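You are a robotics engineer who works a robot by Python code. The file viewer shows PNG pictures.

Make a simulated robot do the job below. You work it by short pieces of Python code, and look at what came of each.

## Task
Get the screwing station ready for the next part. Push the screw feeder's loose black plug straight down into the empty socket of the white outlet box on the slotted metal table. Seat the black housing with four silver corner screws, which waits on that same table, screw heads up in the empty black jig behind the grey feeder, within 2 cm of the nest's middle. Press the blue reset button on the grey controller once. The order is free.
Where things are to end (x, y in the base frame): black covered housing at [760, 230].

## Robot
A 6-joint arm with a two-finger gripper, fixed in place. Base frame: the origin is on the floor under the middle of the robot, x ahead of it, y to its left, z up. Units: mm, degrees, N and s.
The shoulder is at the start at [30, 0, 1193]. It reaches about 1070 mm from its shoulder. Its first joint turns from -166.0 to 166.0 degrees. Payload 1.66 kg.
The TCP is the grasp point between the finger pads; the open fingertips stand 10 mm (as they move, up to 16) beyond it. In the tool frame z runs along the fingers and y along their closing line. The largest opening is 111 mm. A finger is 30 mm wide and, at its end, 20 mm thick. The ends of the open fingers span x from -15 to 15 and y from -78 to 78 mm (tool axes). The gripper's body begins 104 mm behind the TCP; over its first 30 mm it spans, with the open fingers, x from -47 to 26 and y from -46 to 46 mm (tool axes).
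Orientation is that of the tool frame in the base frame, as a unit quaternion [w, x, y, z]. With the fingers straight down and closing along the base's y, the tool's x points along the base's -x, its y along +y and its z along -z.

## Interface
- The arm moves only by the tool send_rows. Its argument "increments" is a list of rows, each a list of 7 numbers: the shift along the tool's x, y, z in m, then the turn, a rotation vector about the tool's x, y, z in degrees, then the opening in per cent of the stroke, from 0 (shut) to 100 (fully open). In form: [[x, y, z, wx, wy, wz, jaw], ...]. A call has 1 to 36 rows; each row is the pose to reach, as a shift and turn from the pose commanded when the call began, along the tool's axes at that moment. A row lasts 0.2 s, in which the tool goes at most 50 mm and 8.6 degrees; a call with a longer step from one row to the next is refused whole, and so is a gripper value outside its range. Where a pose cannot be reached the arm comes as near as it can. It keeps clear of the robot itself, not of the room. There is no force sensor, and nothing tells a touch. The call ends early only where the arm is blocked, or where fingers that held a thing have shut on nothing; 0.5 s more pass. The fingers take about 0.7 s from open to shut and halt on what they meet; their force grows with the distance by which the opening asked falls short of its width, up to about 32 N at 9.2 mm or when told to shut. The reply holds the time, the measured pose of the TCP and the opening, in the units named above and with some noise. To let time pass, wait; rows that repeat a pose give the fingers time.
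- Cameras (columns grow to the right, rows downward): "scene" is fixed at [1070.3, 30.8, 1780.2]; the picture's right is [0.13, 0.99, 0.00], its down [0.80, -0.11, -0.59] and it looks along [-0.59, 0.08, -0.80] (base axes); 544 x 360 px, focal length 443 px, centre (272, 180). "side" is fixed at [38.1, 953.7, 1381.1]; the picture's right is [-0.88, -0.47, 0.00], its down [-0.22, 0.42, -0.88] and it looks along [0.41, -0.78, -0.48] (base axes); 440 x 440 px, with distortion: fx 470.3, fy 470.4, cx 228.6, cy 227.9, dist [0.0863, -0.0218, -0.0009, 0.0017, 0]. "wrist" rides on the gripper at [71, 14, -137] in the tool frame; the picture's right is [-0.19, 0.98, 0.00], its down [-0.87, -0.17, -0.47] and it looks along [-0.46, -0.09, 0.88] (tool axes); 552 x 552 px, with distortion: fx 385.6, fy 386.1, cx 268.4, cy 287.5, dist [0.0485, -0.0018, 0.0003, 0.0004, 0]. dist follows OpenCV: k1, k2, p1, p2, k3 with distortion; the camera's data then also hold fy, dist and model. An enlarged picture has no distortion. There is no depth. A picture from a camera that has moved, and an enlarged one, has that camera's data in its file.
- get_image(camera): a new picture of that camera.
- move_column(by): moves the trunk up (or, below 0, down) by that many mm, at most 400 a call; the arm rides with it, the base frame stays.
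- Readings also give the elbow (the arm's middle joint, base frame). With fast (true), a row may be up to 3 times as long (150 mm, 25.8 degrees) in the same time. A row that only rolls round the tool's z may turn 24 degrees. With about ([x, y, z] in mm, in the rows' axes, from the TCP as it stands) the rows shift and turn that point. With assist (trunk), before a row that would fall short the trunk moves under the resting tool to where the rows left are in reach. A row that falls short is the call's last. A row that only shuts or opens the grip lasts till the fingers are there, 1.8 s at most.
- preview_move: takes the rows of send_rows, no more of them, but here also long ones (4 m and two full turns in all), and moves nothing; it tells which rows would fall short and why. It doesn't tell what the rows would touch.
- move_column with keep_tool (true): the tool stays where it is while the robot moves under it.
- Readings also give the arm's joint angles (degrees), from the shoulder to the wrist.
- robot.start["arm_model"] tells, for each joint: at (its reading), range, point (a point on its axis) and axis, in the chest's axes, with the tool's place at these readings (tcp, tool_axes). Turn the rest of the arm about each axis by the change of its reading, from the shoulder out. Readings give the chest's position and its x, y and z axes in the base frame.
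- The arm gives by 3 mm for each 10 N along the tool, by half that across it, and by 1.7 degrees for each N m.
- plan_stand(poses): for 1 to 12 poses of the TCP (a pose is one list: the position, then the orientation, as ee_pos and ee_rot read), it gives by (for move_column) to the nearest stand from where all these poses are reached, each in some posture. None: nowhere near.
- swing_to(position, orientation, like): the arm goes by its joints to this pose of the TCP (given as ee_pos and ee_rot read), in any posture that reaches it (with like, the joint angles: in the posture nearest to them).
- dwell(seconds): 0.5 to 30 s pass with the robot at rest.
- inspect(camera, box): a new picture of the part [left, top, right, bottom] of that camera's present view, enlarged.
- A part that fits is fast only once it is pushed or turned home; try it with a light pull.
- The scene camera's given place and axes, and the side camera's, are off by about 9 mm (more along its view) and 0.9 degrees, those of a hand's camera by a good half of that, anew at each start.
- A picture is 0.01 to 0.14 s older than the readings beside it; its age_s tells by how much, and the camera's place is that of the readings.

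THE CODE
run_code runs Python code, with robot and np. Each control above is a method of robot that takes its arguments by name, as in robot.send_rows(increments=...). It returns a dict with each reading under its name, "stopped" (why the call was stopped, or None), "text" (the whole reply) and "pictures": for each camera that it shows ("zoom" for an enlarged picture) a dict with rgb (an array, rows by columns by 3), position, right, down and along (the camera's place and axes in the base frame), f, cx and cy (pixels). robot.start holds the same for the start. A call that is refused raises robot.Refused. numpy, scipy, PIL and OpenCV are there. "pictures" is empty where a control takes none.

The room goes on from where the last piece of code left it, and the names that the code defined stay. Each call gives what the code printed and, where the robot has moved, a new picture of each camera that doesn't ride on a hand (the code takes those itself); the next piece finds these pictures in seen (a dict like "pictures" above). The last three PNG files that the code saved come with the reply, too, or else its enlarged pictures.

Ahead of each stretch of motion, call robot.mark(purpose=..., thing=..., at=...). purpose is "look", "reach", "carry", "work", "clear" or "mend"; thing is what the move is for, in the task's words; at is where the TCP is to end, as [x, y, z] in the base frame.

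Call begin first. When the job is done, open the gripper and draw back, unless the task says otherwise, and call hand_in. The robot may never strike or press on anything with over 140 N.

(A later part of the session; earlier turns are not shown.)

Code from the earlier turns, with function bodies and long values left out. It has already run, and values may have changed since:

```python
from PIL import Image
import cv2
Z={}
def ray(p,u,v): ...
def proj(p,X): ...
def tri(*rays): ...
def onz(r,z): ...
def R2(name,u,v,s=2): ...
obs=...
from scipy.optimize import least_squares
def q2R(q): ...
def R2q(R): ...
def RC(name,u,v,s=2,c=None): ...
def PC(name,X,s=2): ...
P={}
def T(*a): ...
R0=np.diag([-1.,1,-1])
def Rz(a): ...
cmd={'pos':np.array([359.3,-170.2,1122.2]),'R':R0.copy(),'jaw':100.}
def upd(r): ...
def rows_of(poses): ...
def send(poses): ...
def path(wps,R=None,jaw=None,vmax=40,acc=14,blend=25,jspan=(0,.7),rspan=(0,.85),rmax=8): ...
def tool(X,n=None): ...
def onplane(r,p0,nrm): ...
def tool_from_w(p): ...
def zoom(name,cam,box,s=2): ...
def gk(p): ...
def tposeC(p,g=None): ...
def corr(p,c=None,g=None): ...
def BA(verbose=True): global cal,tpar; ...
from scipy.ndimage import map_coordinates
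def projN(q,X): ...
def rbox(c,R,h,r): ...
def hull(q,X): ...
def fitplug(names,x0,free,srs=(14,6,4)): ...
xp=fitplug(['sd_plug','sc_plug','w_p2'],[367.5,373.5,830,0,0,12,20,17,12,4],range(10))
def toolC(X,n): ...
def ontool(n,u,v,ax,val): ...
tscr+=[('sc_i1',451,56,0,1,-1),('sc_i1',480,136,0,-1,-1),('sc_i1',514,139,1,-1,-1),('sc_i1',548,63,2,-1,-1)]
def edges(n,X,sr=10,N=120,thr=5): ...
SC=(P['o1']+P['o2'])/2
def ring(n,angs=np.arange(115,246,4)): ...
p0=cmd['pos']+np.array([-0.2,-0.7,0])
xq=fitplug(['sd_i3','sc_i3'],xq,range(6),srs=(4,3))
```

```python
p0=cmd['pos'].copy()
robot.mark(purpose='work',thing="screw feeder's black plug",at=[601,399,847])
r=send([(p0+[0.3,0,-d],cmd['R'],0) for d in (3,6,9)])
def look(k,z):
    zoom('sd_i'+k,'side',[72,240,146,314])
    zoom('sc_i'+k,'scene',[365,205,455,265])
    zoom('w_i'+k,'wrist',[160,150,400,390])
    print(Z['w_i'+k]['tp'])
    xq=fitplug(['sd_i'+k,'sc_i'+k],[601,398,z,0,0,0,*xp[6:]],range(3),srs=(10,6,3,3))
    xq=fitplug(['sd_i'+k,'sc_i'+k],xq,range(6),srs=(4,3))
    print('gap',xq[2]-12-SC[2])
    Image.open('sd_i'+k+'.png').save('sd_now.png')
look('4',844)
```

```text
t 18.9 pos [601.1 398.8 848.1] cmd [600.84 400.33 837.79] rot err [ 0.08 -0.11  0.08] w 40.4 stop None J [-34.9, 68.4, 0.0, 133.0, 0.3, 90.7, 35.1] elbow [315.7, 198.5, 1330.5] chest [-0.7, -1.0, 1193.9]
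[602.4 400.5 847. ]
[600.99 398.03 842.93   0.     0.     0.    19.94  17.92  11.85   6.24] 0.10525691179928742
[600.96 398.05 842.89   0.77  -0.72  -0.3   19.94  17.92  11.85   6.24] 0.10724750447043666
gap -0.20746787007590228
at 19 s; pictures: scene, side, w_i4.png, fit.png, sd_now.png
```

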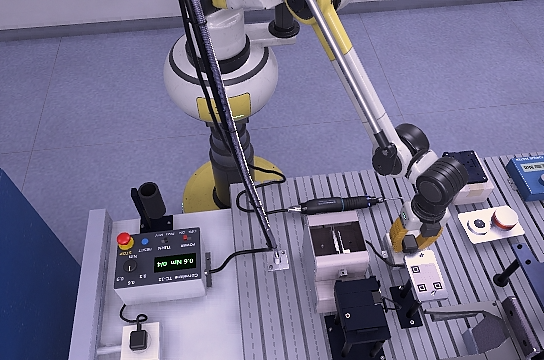

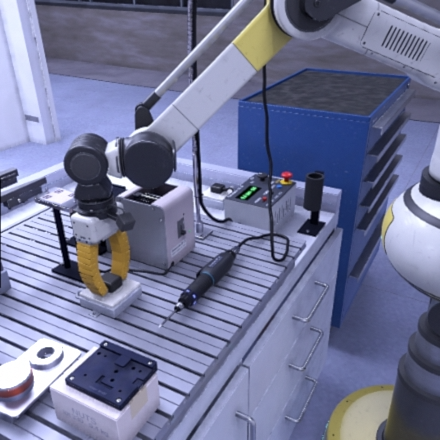

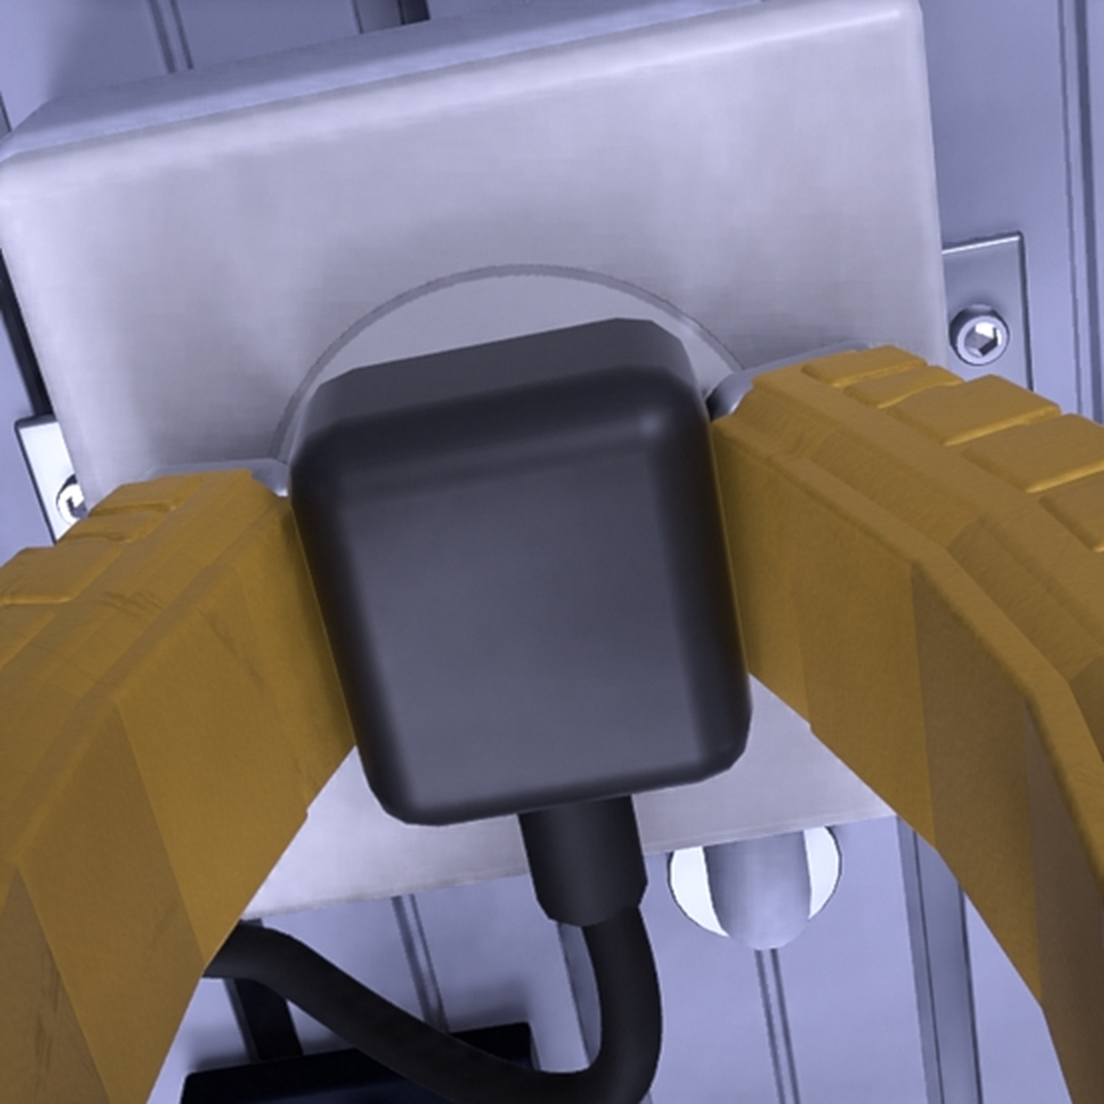

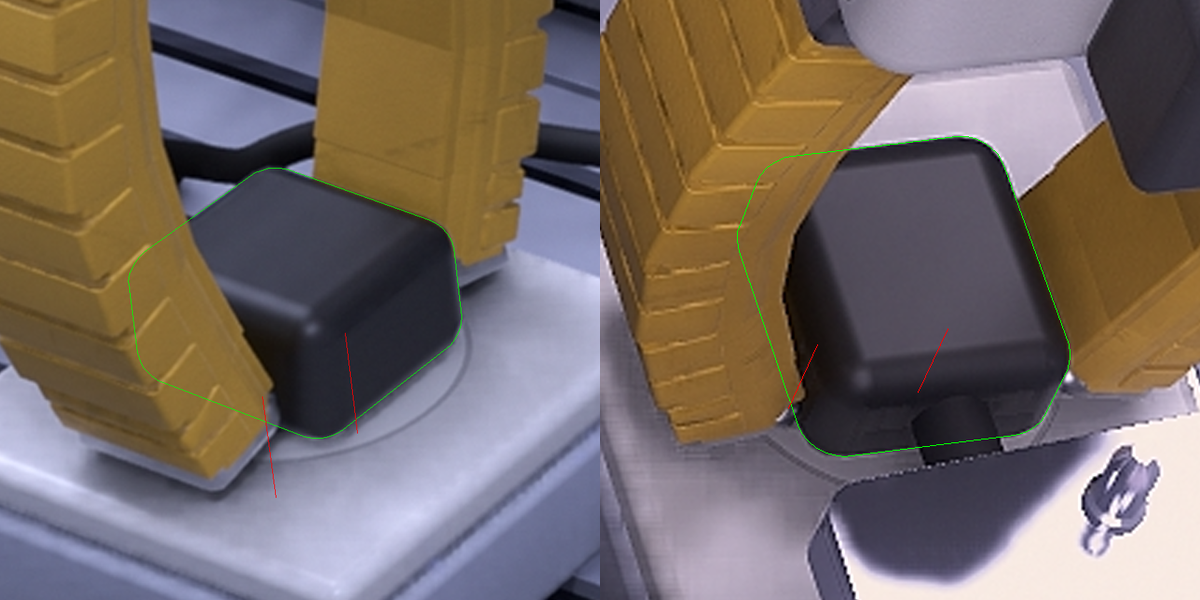

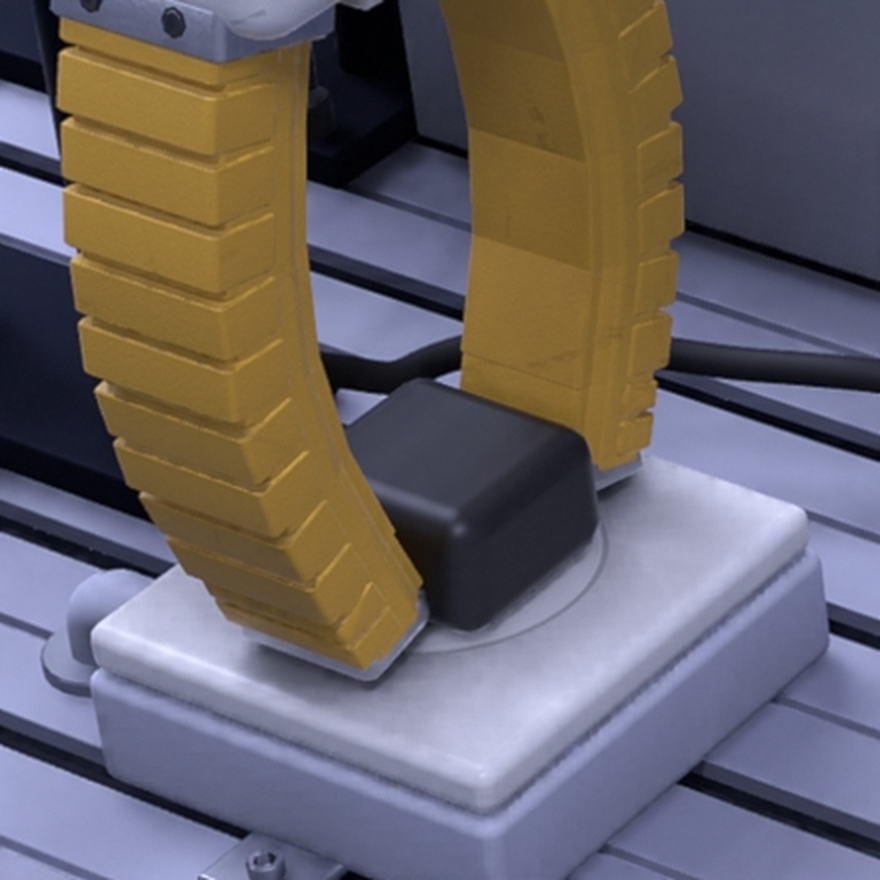

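```python
p0=cmd['pos'].copy()
robot.mark(purpose='work',thing="screw feeder's black plug",at=[601,399.5,853])
r=send([(np.array([p0[0],p0[1]-.4,z]),cmd['R'],0) for z in (843,848,851,853)])
look('5',843.5)
```

```text
t 20.1 pos [600.5 399.9 852. ] cmd [600.84 399.93 853.  ] rot err [-0.03 -0.23 -0.26] w 30.6 stop None J [-34.9, 67.4, 0.0, 132.8, 0.3, 90.6, 35.3] elbow [312.8, 198.7, 1334.6] chest [0.5, 0.6, 1192.8]
[602.2 399.6 850. ]
[600.97 398.04 842.83   0.     0.     0.    19.94  17.92  11.85   6.24] 0.1715535476444618
[600.99 398.03 842.84   0.74  -0.32  -0.46  19.94  17.92  11.85   6.24] 0.12518111211584027
gap -0.2514647361288098
at 20 s; pictures: scene, side, w_i5.png, fit.png, sd_now.png
```

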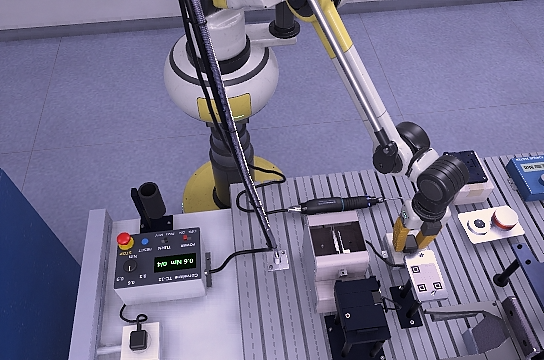

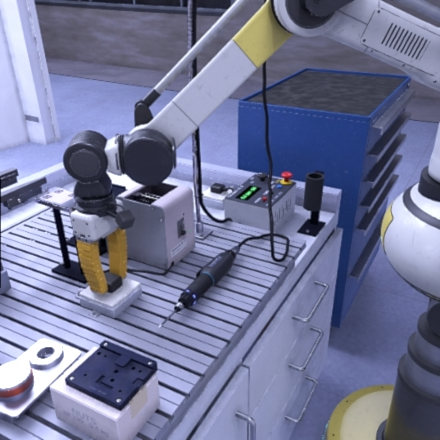

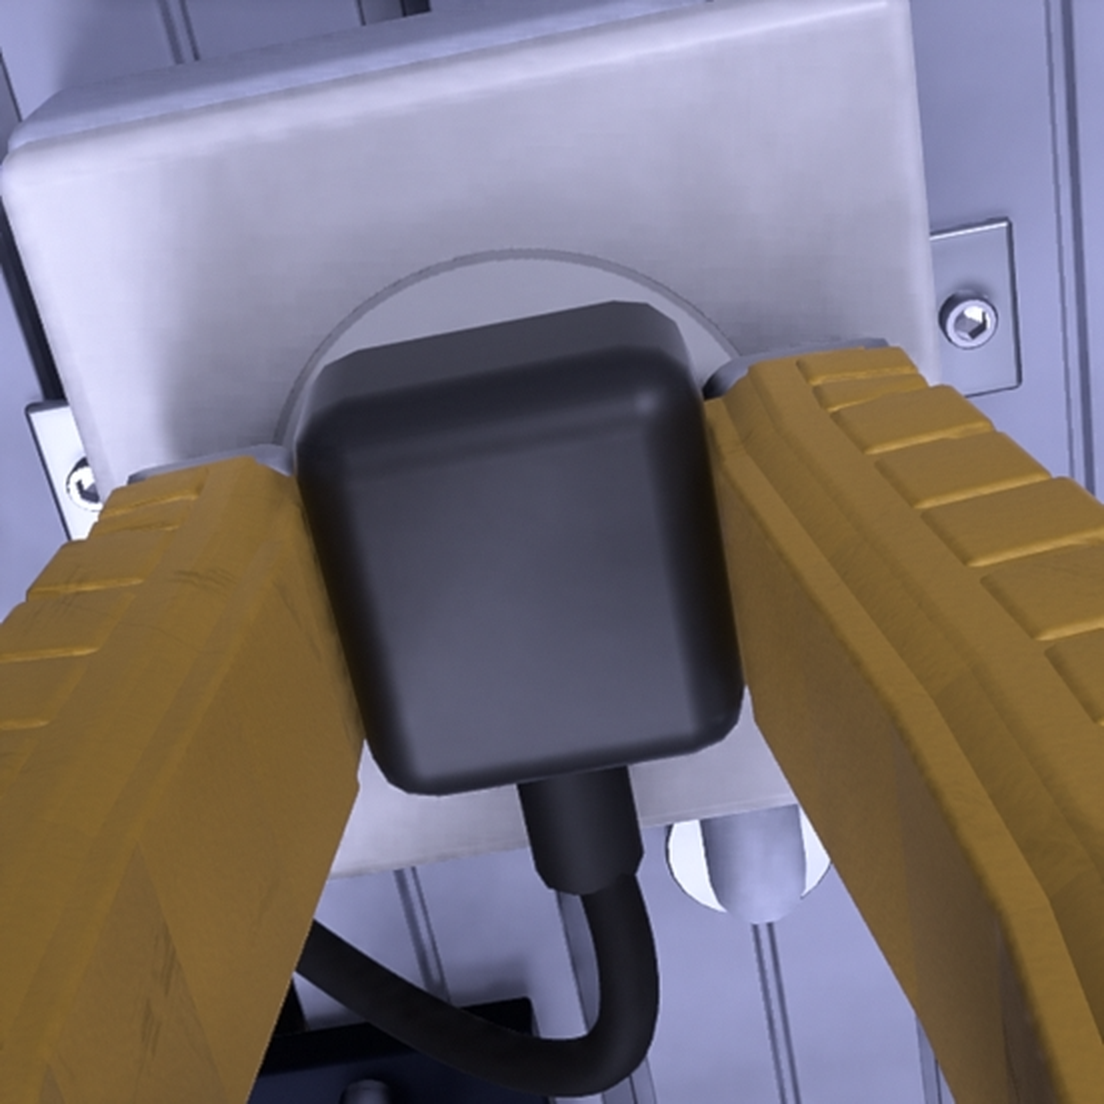

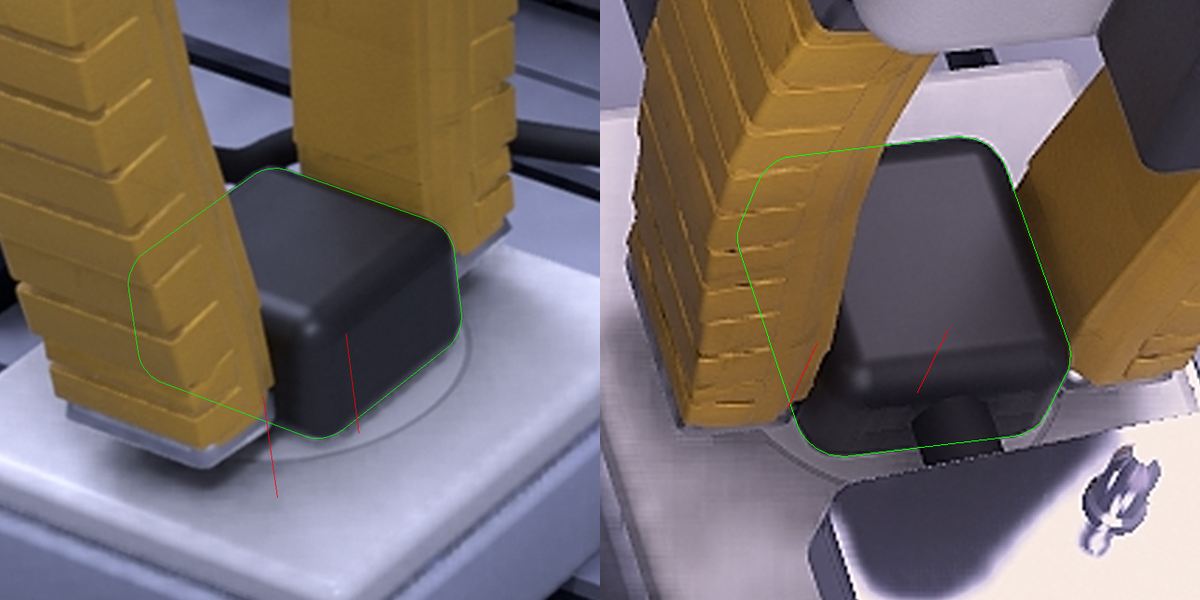

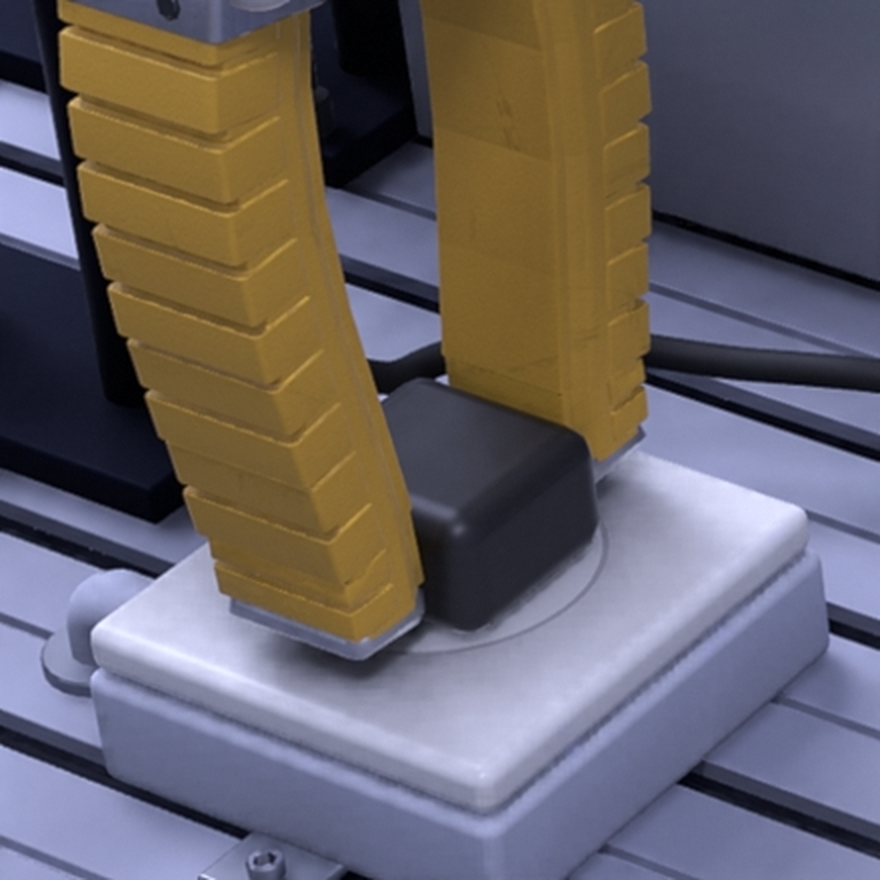

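```python
for k in ['hs1','hs2','hs3','hs4','hh1','jdot']: print(k,P[k])
def bright(n,g=.5,s=2,crop=None,out=None):
    im=Image.fromarray((255*(Z[n]['rgb']/255.)**g).astype(np.uint8))
    if crop: im=im.crop(crop)
    im.resize((im.width*s,im.height*s),Image.LANCZOS).save((out or n+'_b')+'.png')
zj=P['jdot'][2]
for a in [(323,130),(686,88),(783,517),(424,568)]: print('floor',onz(RC('sc_jig',*a),zj))
print('Lwall far top',T(('sc_jig',398,518),('sd_jig',429,247)),T(('sc_jig',412,516),('sd_jig',419,251)))
print('Lwall near top',T(('sc_jig',321,163),('sd_jig',688,309)))
print('far wall',T(('sc_jig',520,581),('sd_jig',317,272)),T(('sc_jig',709,556),('sd_jig',197,330)))
print('box',T(('sc_h',861,487),('sd_h',3,468)),T(('sc_h',661,97),('sd_h',508,727)),T(('sc_h',491,530),('sd_h',335,169)))
print('h bottom',T(('sc_h',781,428),('sd_h',124,457)))
bright('sc_jig'); bright('sd_jig'); bright('sc_h')
```

```text
hs1 [460.9 562.9 879.8]
hs2 [378.  563.  879.7]
hs3 [378.1 632.6 874.8]
hs4 [461.2 632.2 874.9]
hh1 [414.  595.4 875.7]
jdot [780.1 197.7 933.7]
floor [710.9 188.8 933.7]
floor [711.8 271.7 933.7]
floor [808.3 266.2 933.7]
floor [808.9 189.1 933.7]
Lwall far top (array([799.3, 185.1, 938.3]), array([0.1, 0.1])) (array([799.5, 188.2, 938.5]), array([0.1, 0.1]))
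Lwall near top (array([720. , 185.5, 938.3]), array([0.4, 0.4]))
far wall (array([815. , 207.4, 937.1]), array([0.2, 0.2])) (array([815.1, 247.3, 937.7]), array([0.3, 0.3]))
box (array([486.4, 650.8, 863.8]), array([0., 0.])) (array([367.8, 652.1, 863.5]), array([0.2, 0.2])) (array([486.7, 562.2, 863.6]), array([0.1, 0.1]))
h bottom (array([468.3, 639. , 864.5]), array([0.1, 0.1]))
at 20 s; pictures: sc_jig_b.png, sd_jig_b.png, sc_h_b.png
```

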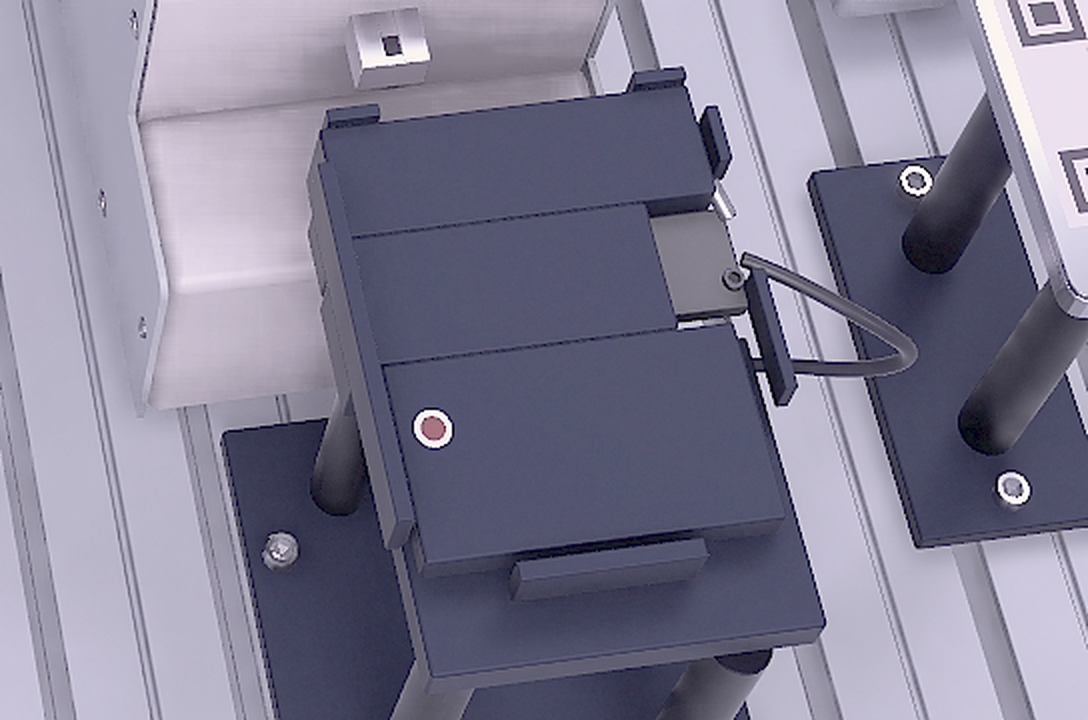

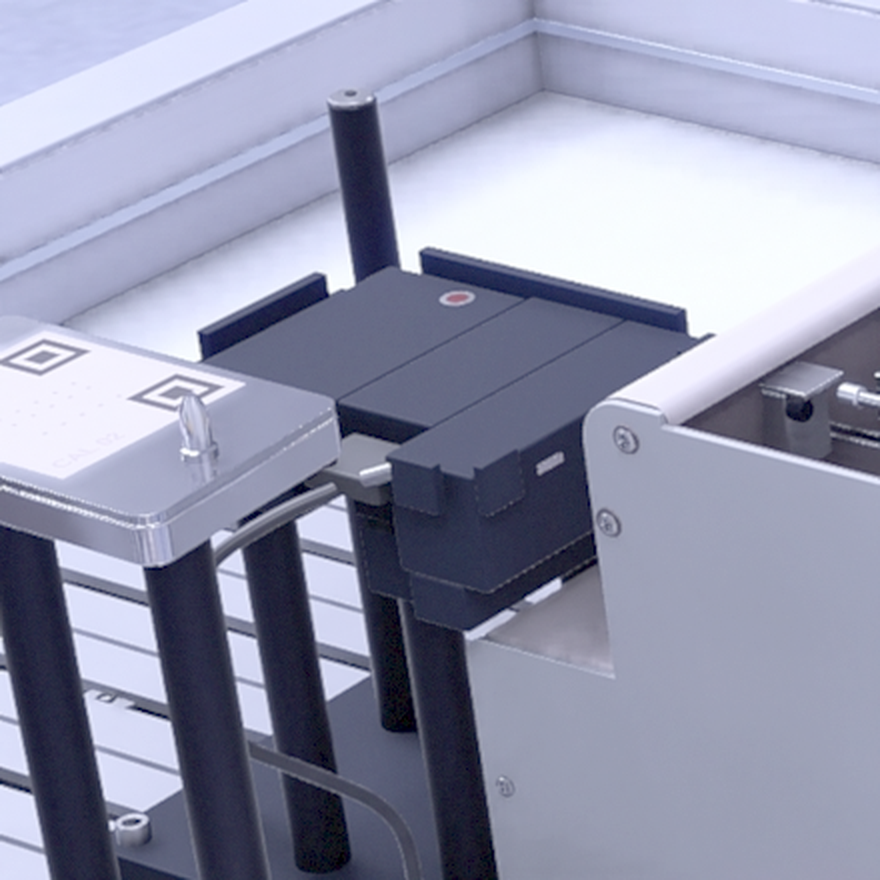

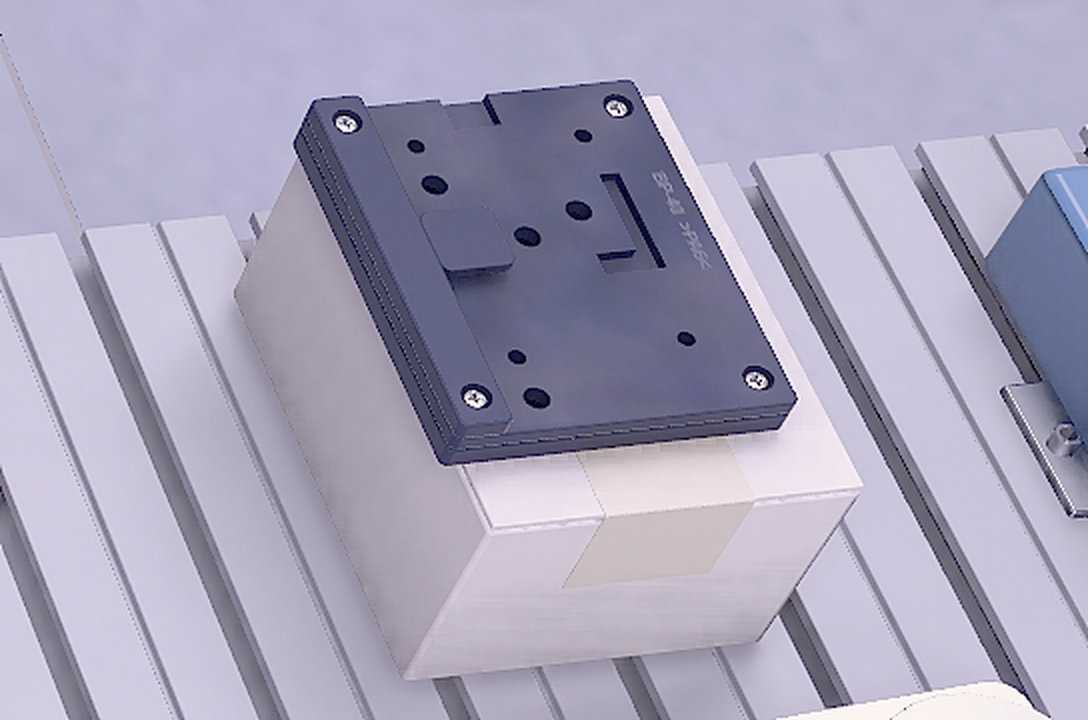

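```python
robot.mark(purpose='clear',thing="screw feeder's black plug",at=[601,400,851])
p0=cmd['pos'].copy(); p0[2]=851
r=send([(p0,cmd['R'],52)])
tg=[419,598.5,930]
robot.mark(purpose='reach',thing='black housing',at=tg)
ps=path([[600,400,925],[419,598.5,965],tg],R=R0,jaw=100,vmax=42,acc=13,blend=16,jspan=(.12,.8),rspan=(.15,.8))
print(np.array([p[0] for p in ps]))
r=send(ps)
zoom('sd_o2','side',[72,250,146,324])
zoom('sc_h2','scene',[410,105,540,205])
zoom('w_h2','wrist',[90,80,450,440])
```

```text
t 20.8 pos [600.4 399.9 852.1] cmd [600.84 399.93 851.  ] rot err [-0.03 -0.11 -0.26] w 57.5 stop None J [-34.9, 67.5, 0.0, 132.7, 0.3, 90.6, 35.3] elbow [312.2, 197.1, 1334.3] chest [-0.0, 0.4, 1192.9]
[[600.7 399.9 863. ]
 [600.4 400.  886.9]
 [595.1 405.5 921. ]
 [570.4 432.5 931.6]
 [544.6 460.8 937.2]
 [518.8 489.  942.9]
 [493.1 517.3 948.6]
 [467.3 545.5 954.3]
 [441.5 573.8 960. ]
 [421.8 595.4 955.7]
 [419.1 598.4 937.2]
 [419.  598.5 930. ]]
t 23.4 pos [419.7 599.6 930.7] cmd [419.  598.5 930. ] rot err [ 0.11 -0.   -0.23] w 110.5 stop None J [-56.9, 61.3, 0.0, 124.0, 0.1, 90.0, 57.1] elbow [207.5, 275.3, 1373.7] chest [-0.0, -0.3, 1193.4]
at 23 s; pictures: scene, side, sd_o2.png, sc_h2.png, w_h2.png
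```

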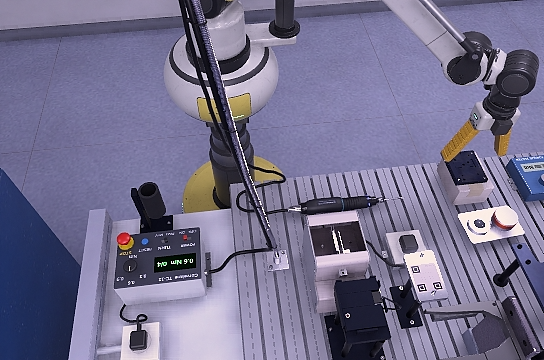

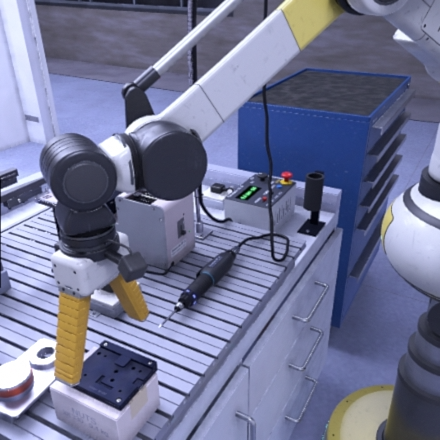

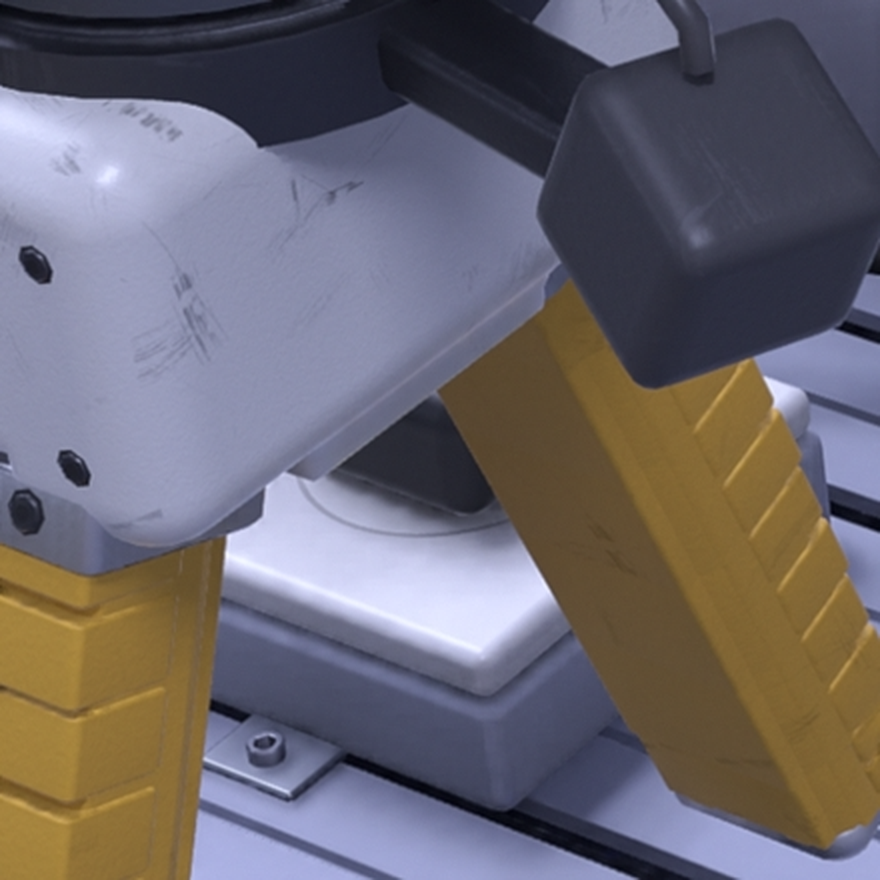

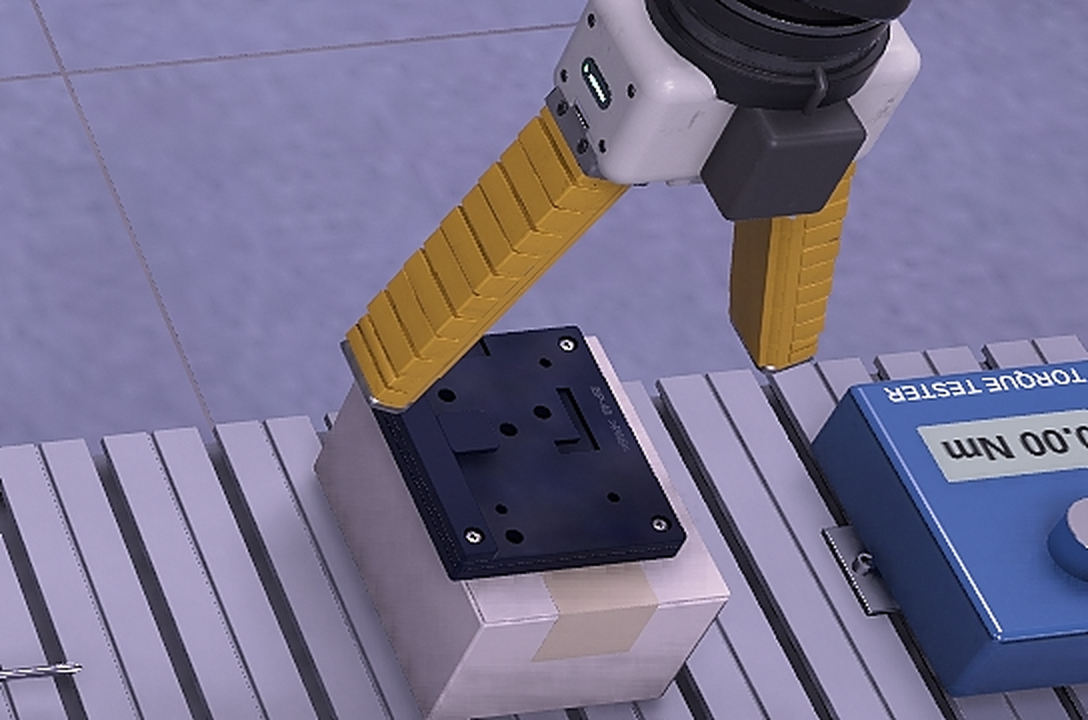

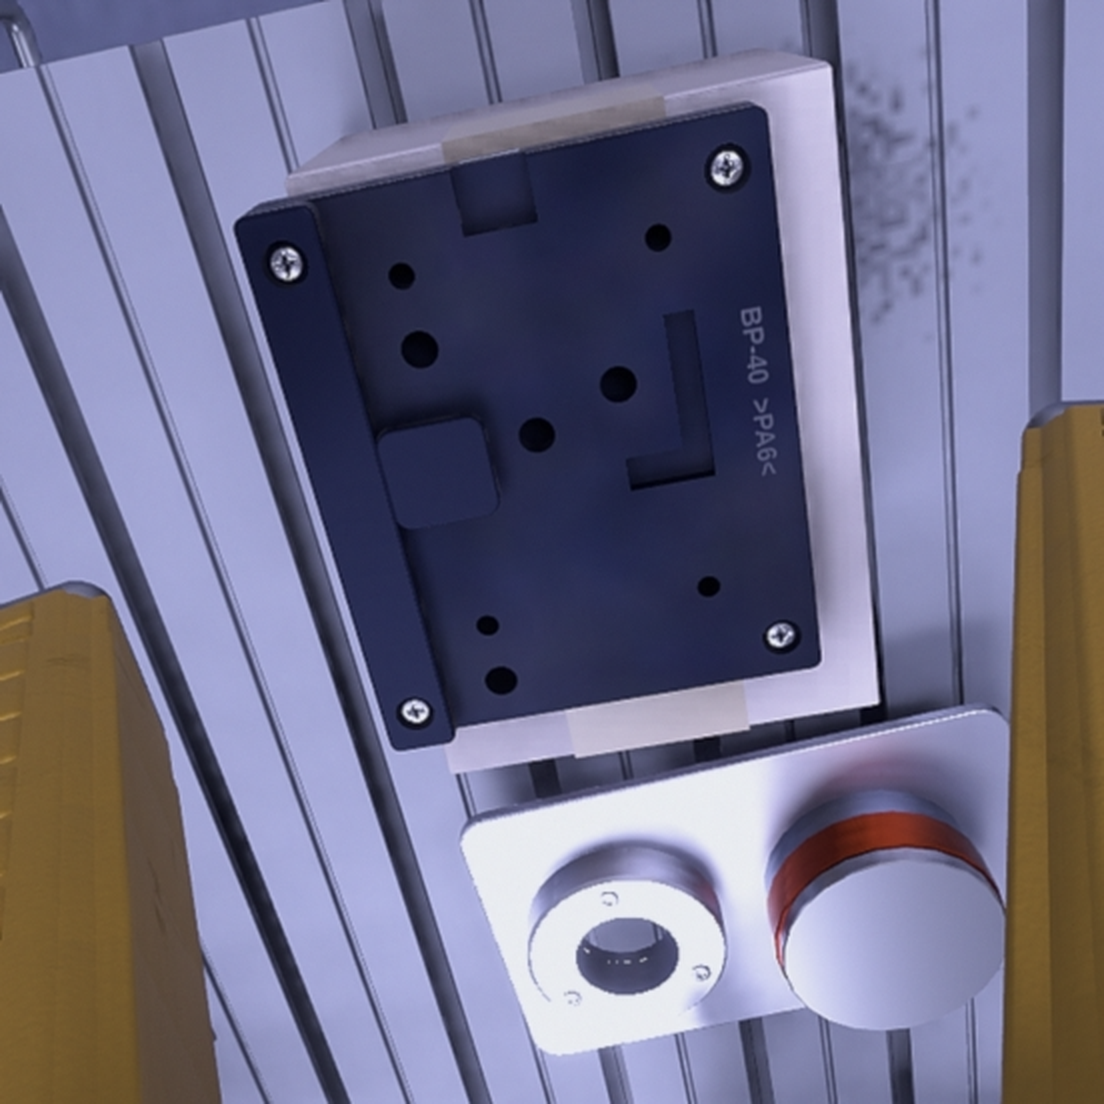

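```python
for k,uv in dict(hs1=(415,711),hs2=(286,263),hs3=(727,167),hs4=(780,635),hh1=(537,435),hh2=(708.5,586),hh3=(658,237),hh4=(401,276),hh5=(487,625)).items(): obs[k].append(('w_h2',*uv))
obs['bx1']=[('sc_h',861,487),('sd_h',3,468),('w_h2',878,702)]
tscr+=[('sd_o2',24,513,0,1,1),('sd_o2',73,468,1,1,1),('sd_o2',35,264,2,1,1),('sc_h2',562,107,0,1,-1),('sc_h2',583,147,0,-1,-1),('sc_h2',564,76,1,1,-1),('sc_h2',602,146,1,-1,-1),('sc_h2',591,20,2,1,-1),('sc_h2',631,91,2,-1,-1)]
BA(False)
for k in ['hs1','hs2','hs3','hs4','hh1','bx1','jdot','o1']: print(k,P[k])
zt=P['hh1'][2]
for a in [(769,125),(795,400),(820,655),(700,686),(600,141)]: print(a,onz(RC('w_h2',*a),zt-.5))
for a in [(236,235),(320,510),(390,738),(420,747)]: print(a,onz(RC('w_h2',*a),zt+4.5))
print(tposeC(Z['w_h2'])[0])
zj=P['jdot'][2]
for nm,L in dict(left=[(333,162),(412,516)],right=[(706,108),(721,162),(753,270),(784,374)],near=[(329,121),(380,115),(637,83),(686,78)],far=[(519,564),(705,540)]).items():
    print(nm,[onz(RC('sc_jig',*a),zj+4.6) for a in L])
```

```text
[[-11.35  -4.89  13.23   0.06  -0.51  -0.16]
 [ -0.65   1.68  -0.12  -0.14  -0.35  -0.  ]
 [ -3.65   2.27  -2.38   0.09   0.19   0.11]] 46.052721734688475
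[[1.57 2.1  1.43 0.11 0.08 0.05]
 [1.04 1.5  1.13 0.06 0.07 0.08]
 [0.56 0.81 1.29 0.11 0.12 0.09]]
[[   8.28   44.75 -112.99]
 [  15.26   43.59 -121.41]
 [  15.27   43.61 -145.34]]
[ 359. -170. 1122.] [-0.12 -0.17  0.38  0.02 -0.    0.01]
[369. 372. 964.] [-0.31  0.48  0.42  0.05  0.02 -0.02]
[369. 373. 837.] [-0.94 -0.22 -0.39 -0.03  0.05 -0.  ]
[420. 599. 930.] [ 0.88 -0.28 -0.11 -0.04  0.    0.02]
[ 506. -217.  867.] [ 0.44  0.54 -0.36 -0.03 -0.02 -0.03]
[602. 395. 878.] [ 0.09 -0.2   0.08  0.01 -0.04  0.02]
hs1 [460.4 563.3 880. ]
hs2 [377.2 563.5 879.9]
hs3 [377.3 633.2 875.1]
hs4 [460.5 632.8 875.1]
hh1 [413.3 596.  876. ]
bx1 [485.7 651.7 864.2]
jdot [780.2 198.2 933.9]
o1 [601.  389.1 831.3]
(769, 125) [372.5 640.2 875.5]
(795, 400) [416.  639.8 875.5]
(820, 655) [465.9 639.6 875.5]
(700, 686) [468.2 616.6 875.5]
(600, 141) [369.7 614.6 875.5]
(236, 235) [371.6 557.3 880.5]
(320, 510) [417.7 557.3 880.5]
(390, 738) [465.  557.2 880.5]
(420, 747) [468.1 562.3 880.5]
[420.4 598.6 930.1]
left [array([720.5, 188.9, 938.5]), array([799.5, 188.6, 938.5])]
right [array([718.8, 273.9, 938.5]), array([731.6, 273.8, 938.5]), array([756.6, 274. , 938.5]), array([780. , 274.2, 938.5])]
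near [array([711. , 190.1, 938.5]), array([711.1, 201.6, 938.5]), array([711. , 260.2, 938.5]), array([711.3, 271.4, 938.5])]
far [array([812.1, 208.4, 938.5]), array([812.2, 248. , 938.5])]
at 23 s; pictures: none, as the robot has not moved
```

```python
tg=[418,598.5,882.3]
robot.mark(purpose='reach',thing='black housing',at=tg)
r=send(path([tg],R=R0,jaw=86,vmax=20,acc=9,jspan=(0,1)))
zoom('sd_h3','side',[45,320,165,440])
zoom('sc_h3','scene',[415,133,515,199])
zoom('w_h3','wrist',[60,60,480,480])
print(Z['w_h3']['tp'])
```

```text
t 24.8 pos [418.7 597.8 883.6] cmd [418.  598.5 882.3] rot err [ 0.23 -0.   -0.11] w 96.5 stop None J [-57.0, 65.8, 0.0, 128.3, 0.1, 89.9, 57.1] elbow [215.5, 286.0, 1348.4] chest [0.1, -0.4, 1193.5]
[418.9 599.1 883.3]
at 25 s; pictures: scene, side, sd_h3.png, sc_h3.png, w_h3.png
```

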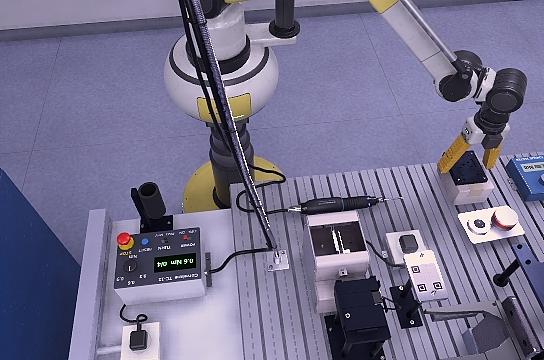

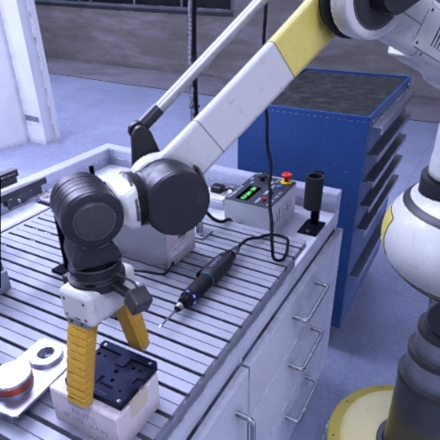

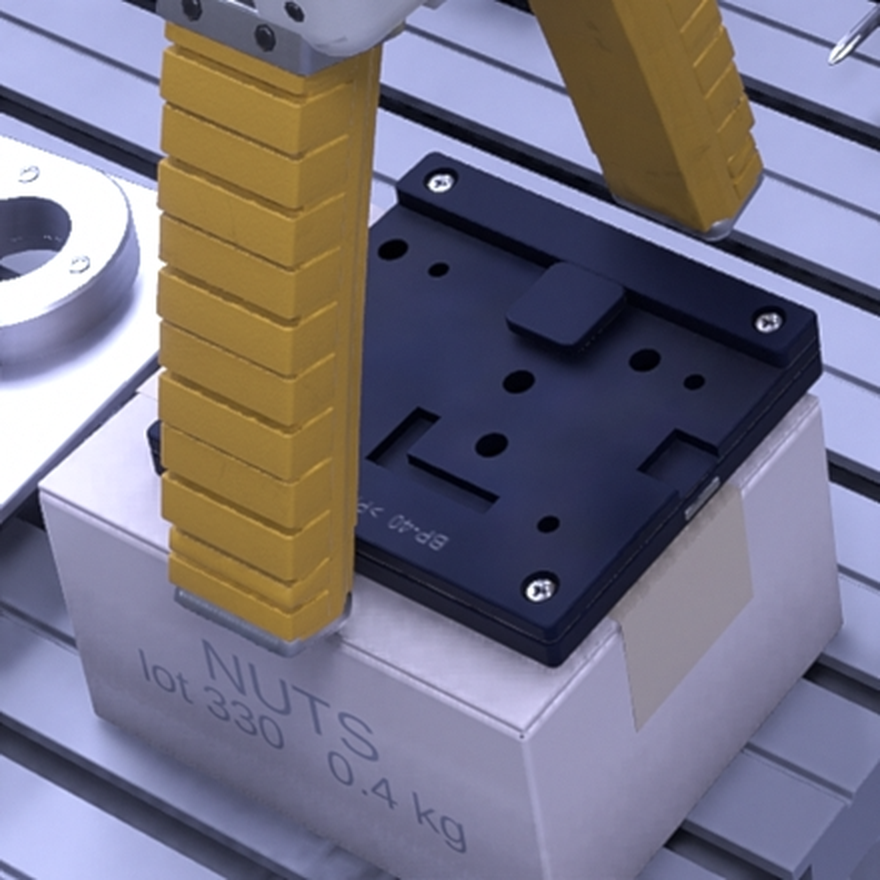

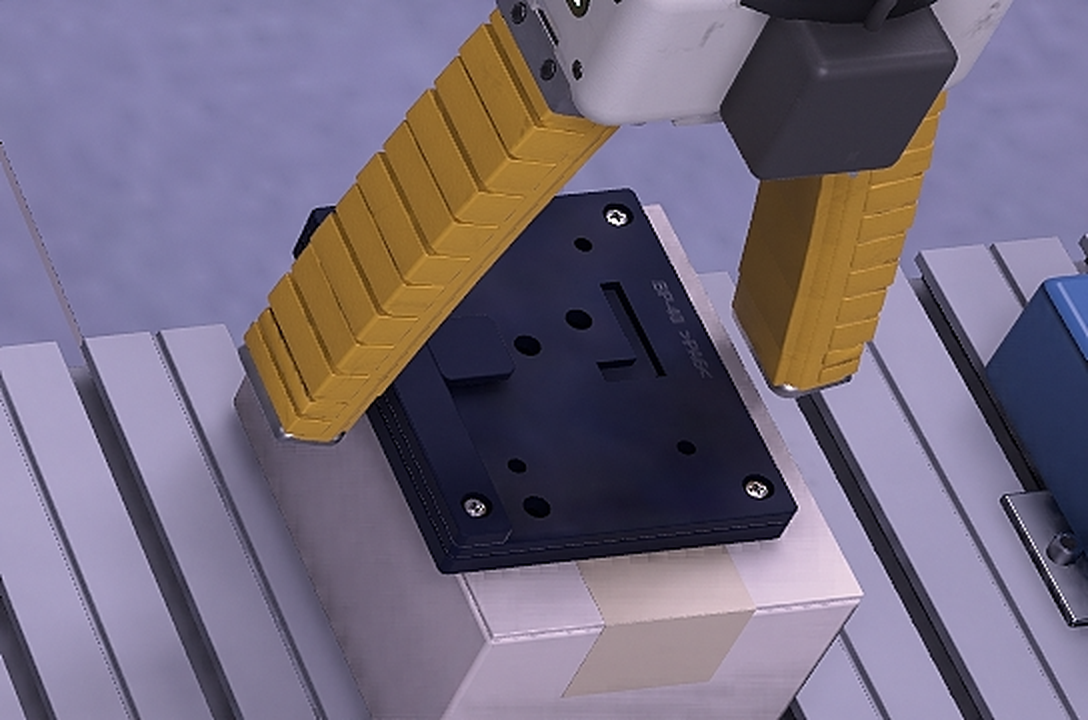

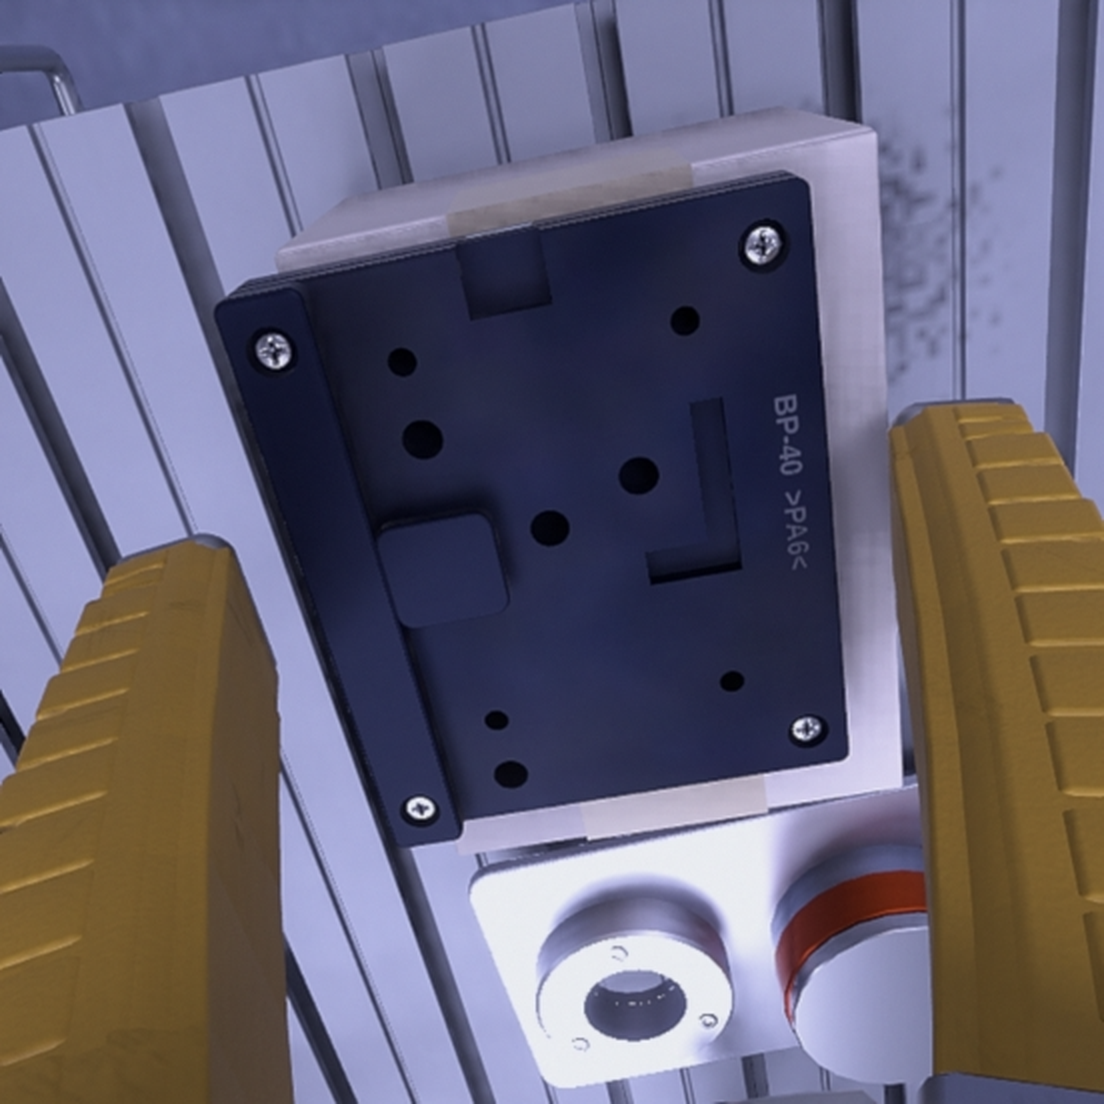

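```python
for a in [(790,397),(848,382),(335,445),(285,441)]: print(ontool('sc_h3',*a,0,-13))
for a in [(718,240),(295,656),(345,625)]: print(ontool('sd_h3',*a,0,13))
print(T(('sd_h3',716,233),('w_h3',212,539)))
for k,uv in dict(hs1=(420,808),hs2=(273,351),hs3=(763,245),hs4=(806,728)).items(): print(k,onz(RC('w_h3',*uv),P[k][2])-P[k])
```

```text
[-13.   56.1  13.8]
[-13.   68.9  10.2]
[-13.  -55.3  13.4]
[-13.  -68.6   9.5]
[ 13.  -55.7  11.3]
[13.  66.   8.5]
[13.  54.1 12.7]
(array([405.1, 544.7, 874.9]), array([0.1, 0.1]))
hs1 [0.5 1.8 0. ]
hs2 [0.  1.9 0. ]
hs3 [0.2 2.4 0. ]
hs4 [0.5 2.3 0. ]
at 25 s; pictures: none, as the robot has not moved
```

```python
tg=cmd['pos']+[0,1,-2]
robot.mark(purpose='reach',thing='black housing',at=list(map(float,tg)))
r=send([(tg,R0,j) for j in (81,75,68,0)])
zoom('sd_h4','side',[45,320,165,440])
zoom('sc_h4','scene',[415,133,515,199])
zoom('w_h4','wrist',[60,60,480,480])
print(Z['w_h4']['tp'])
print('CAL pin',T(('sd_jig',192,395),('sc_out',646,305)),'feeder top',onz(RC('sd_jig',610,400),940))
print('feeder',T(('sd_jig',666,425),('0scene',1099*2/3,752*2/3)))
o,d=RC('sd_jig',351,93)
for z in (900,930,960,990): X=onz((o,d),z); print(X,PC('0scene',X)/2)
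```

```text
t 26.3 pos [418.3 599.  881.8] cmd [418.  599.5 880.3] rot err [ 0.57  0.11 -0.11] w 80.2 stop None J [-56.9, 65.9, 0.0, 128.4, 0.3, 89.6, 57.1] elbow [217.6, 288.3, 1347.0] chest [0.1, -0.6, 1193.5]
[418.9 598.7 880.6]
CAL pin (array([697.5, 358.9, 992.2]), array([0.1, 0.1])) feeder top [700.8 236.5 940. ]
feeder (array([659.9, 263.1, 954.2]), array([1., 1.]))
[962.   42.8 900. ] [280.6 438. ]
[904.2  99.9 930. ] [308.5 393.2]
[846.5 156.9 960. ] [335.5 350. ]
[788.7 213.9 990. ] [361.5 308.4]
at 26 s; pictures: scene, side, sd_h4.png, sc_h4.png, w_h4.png
```

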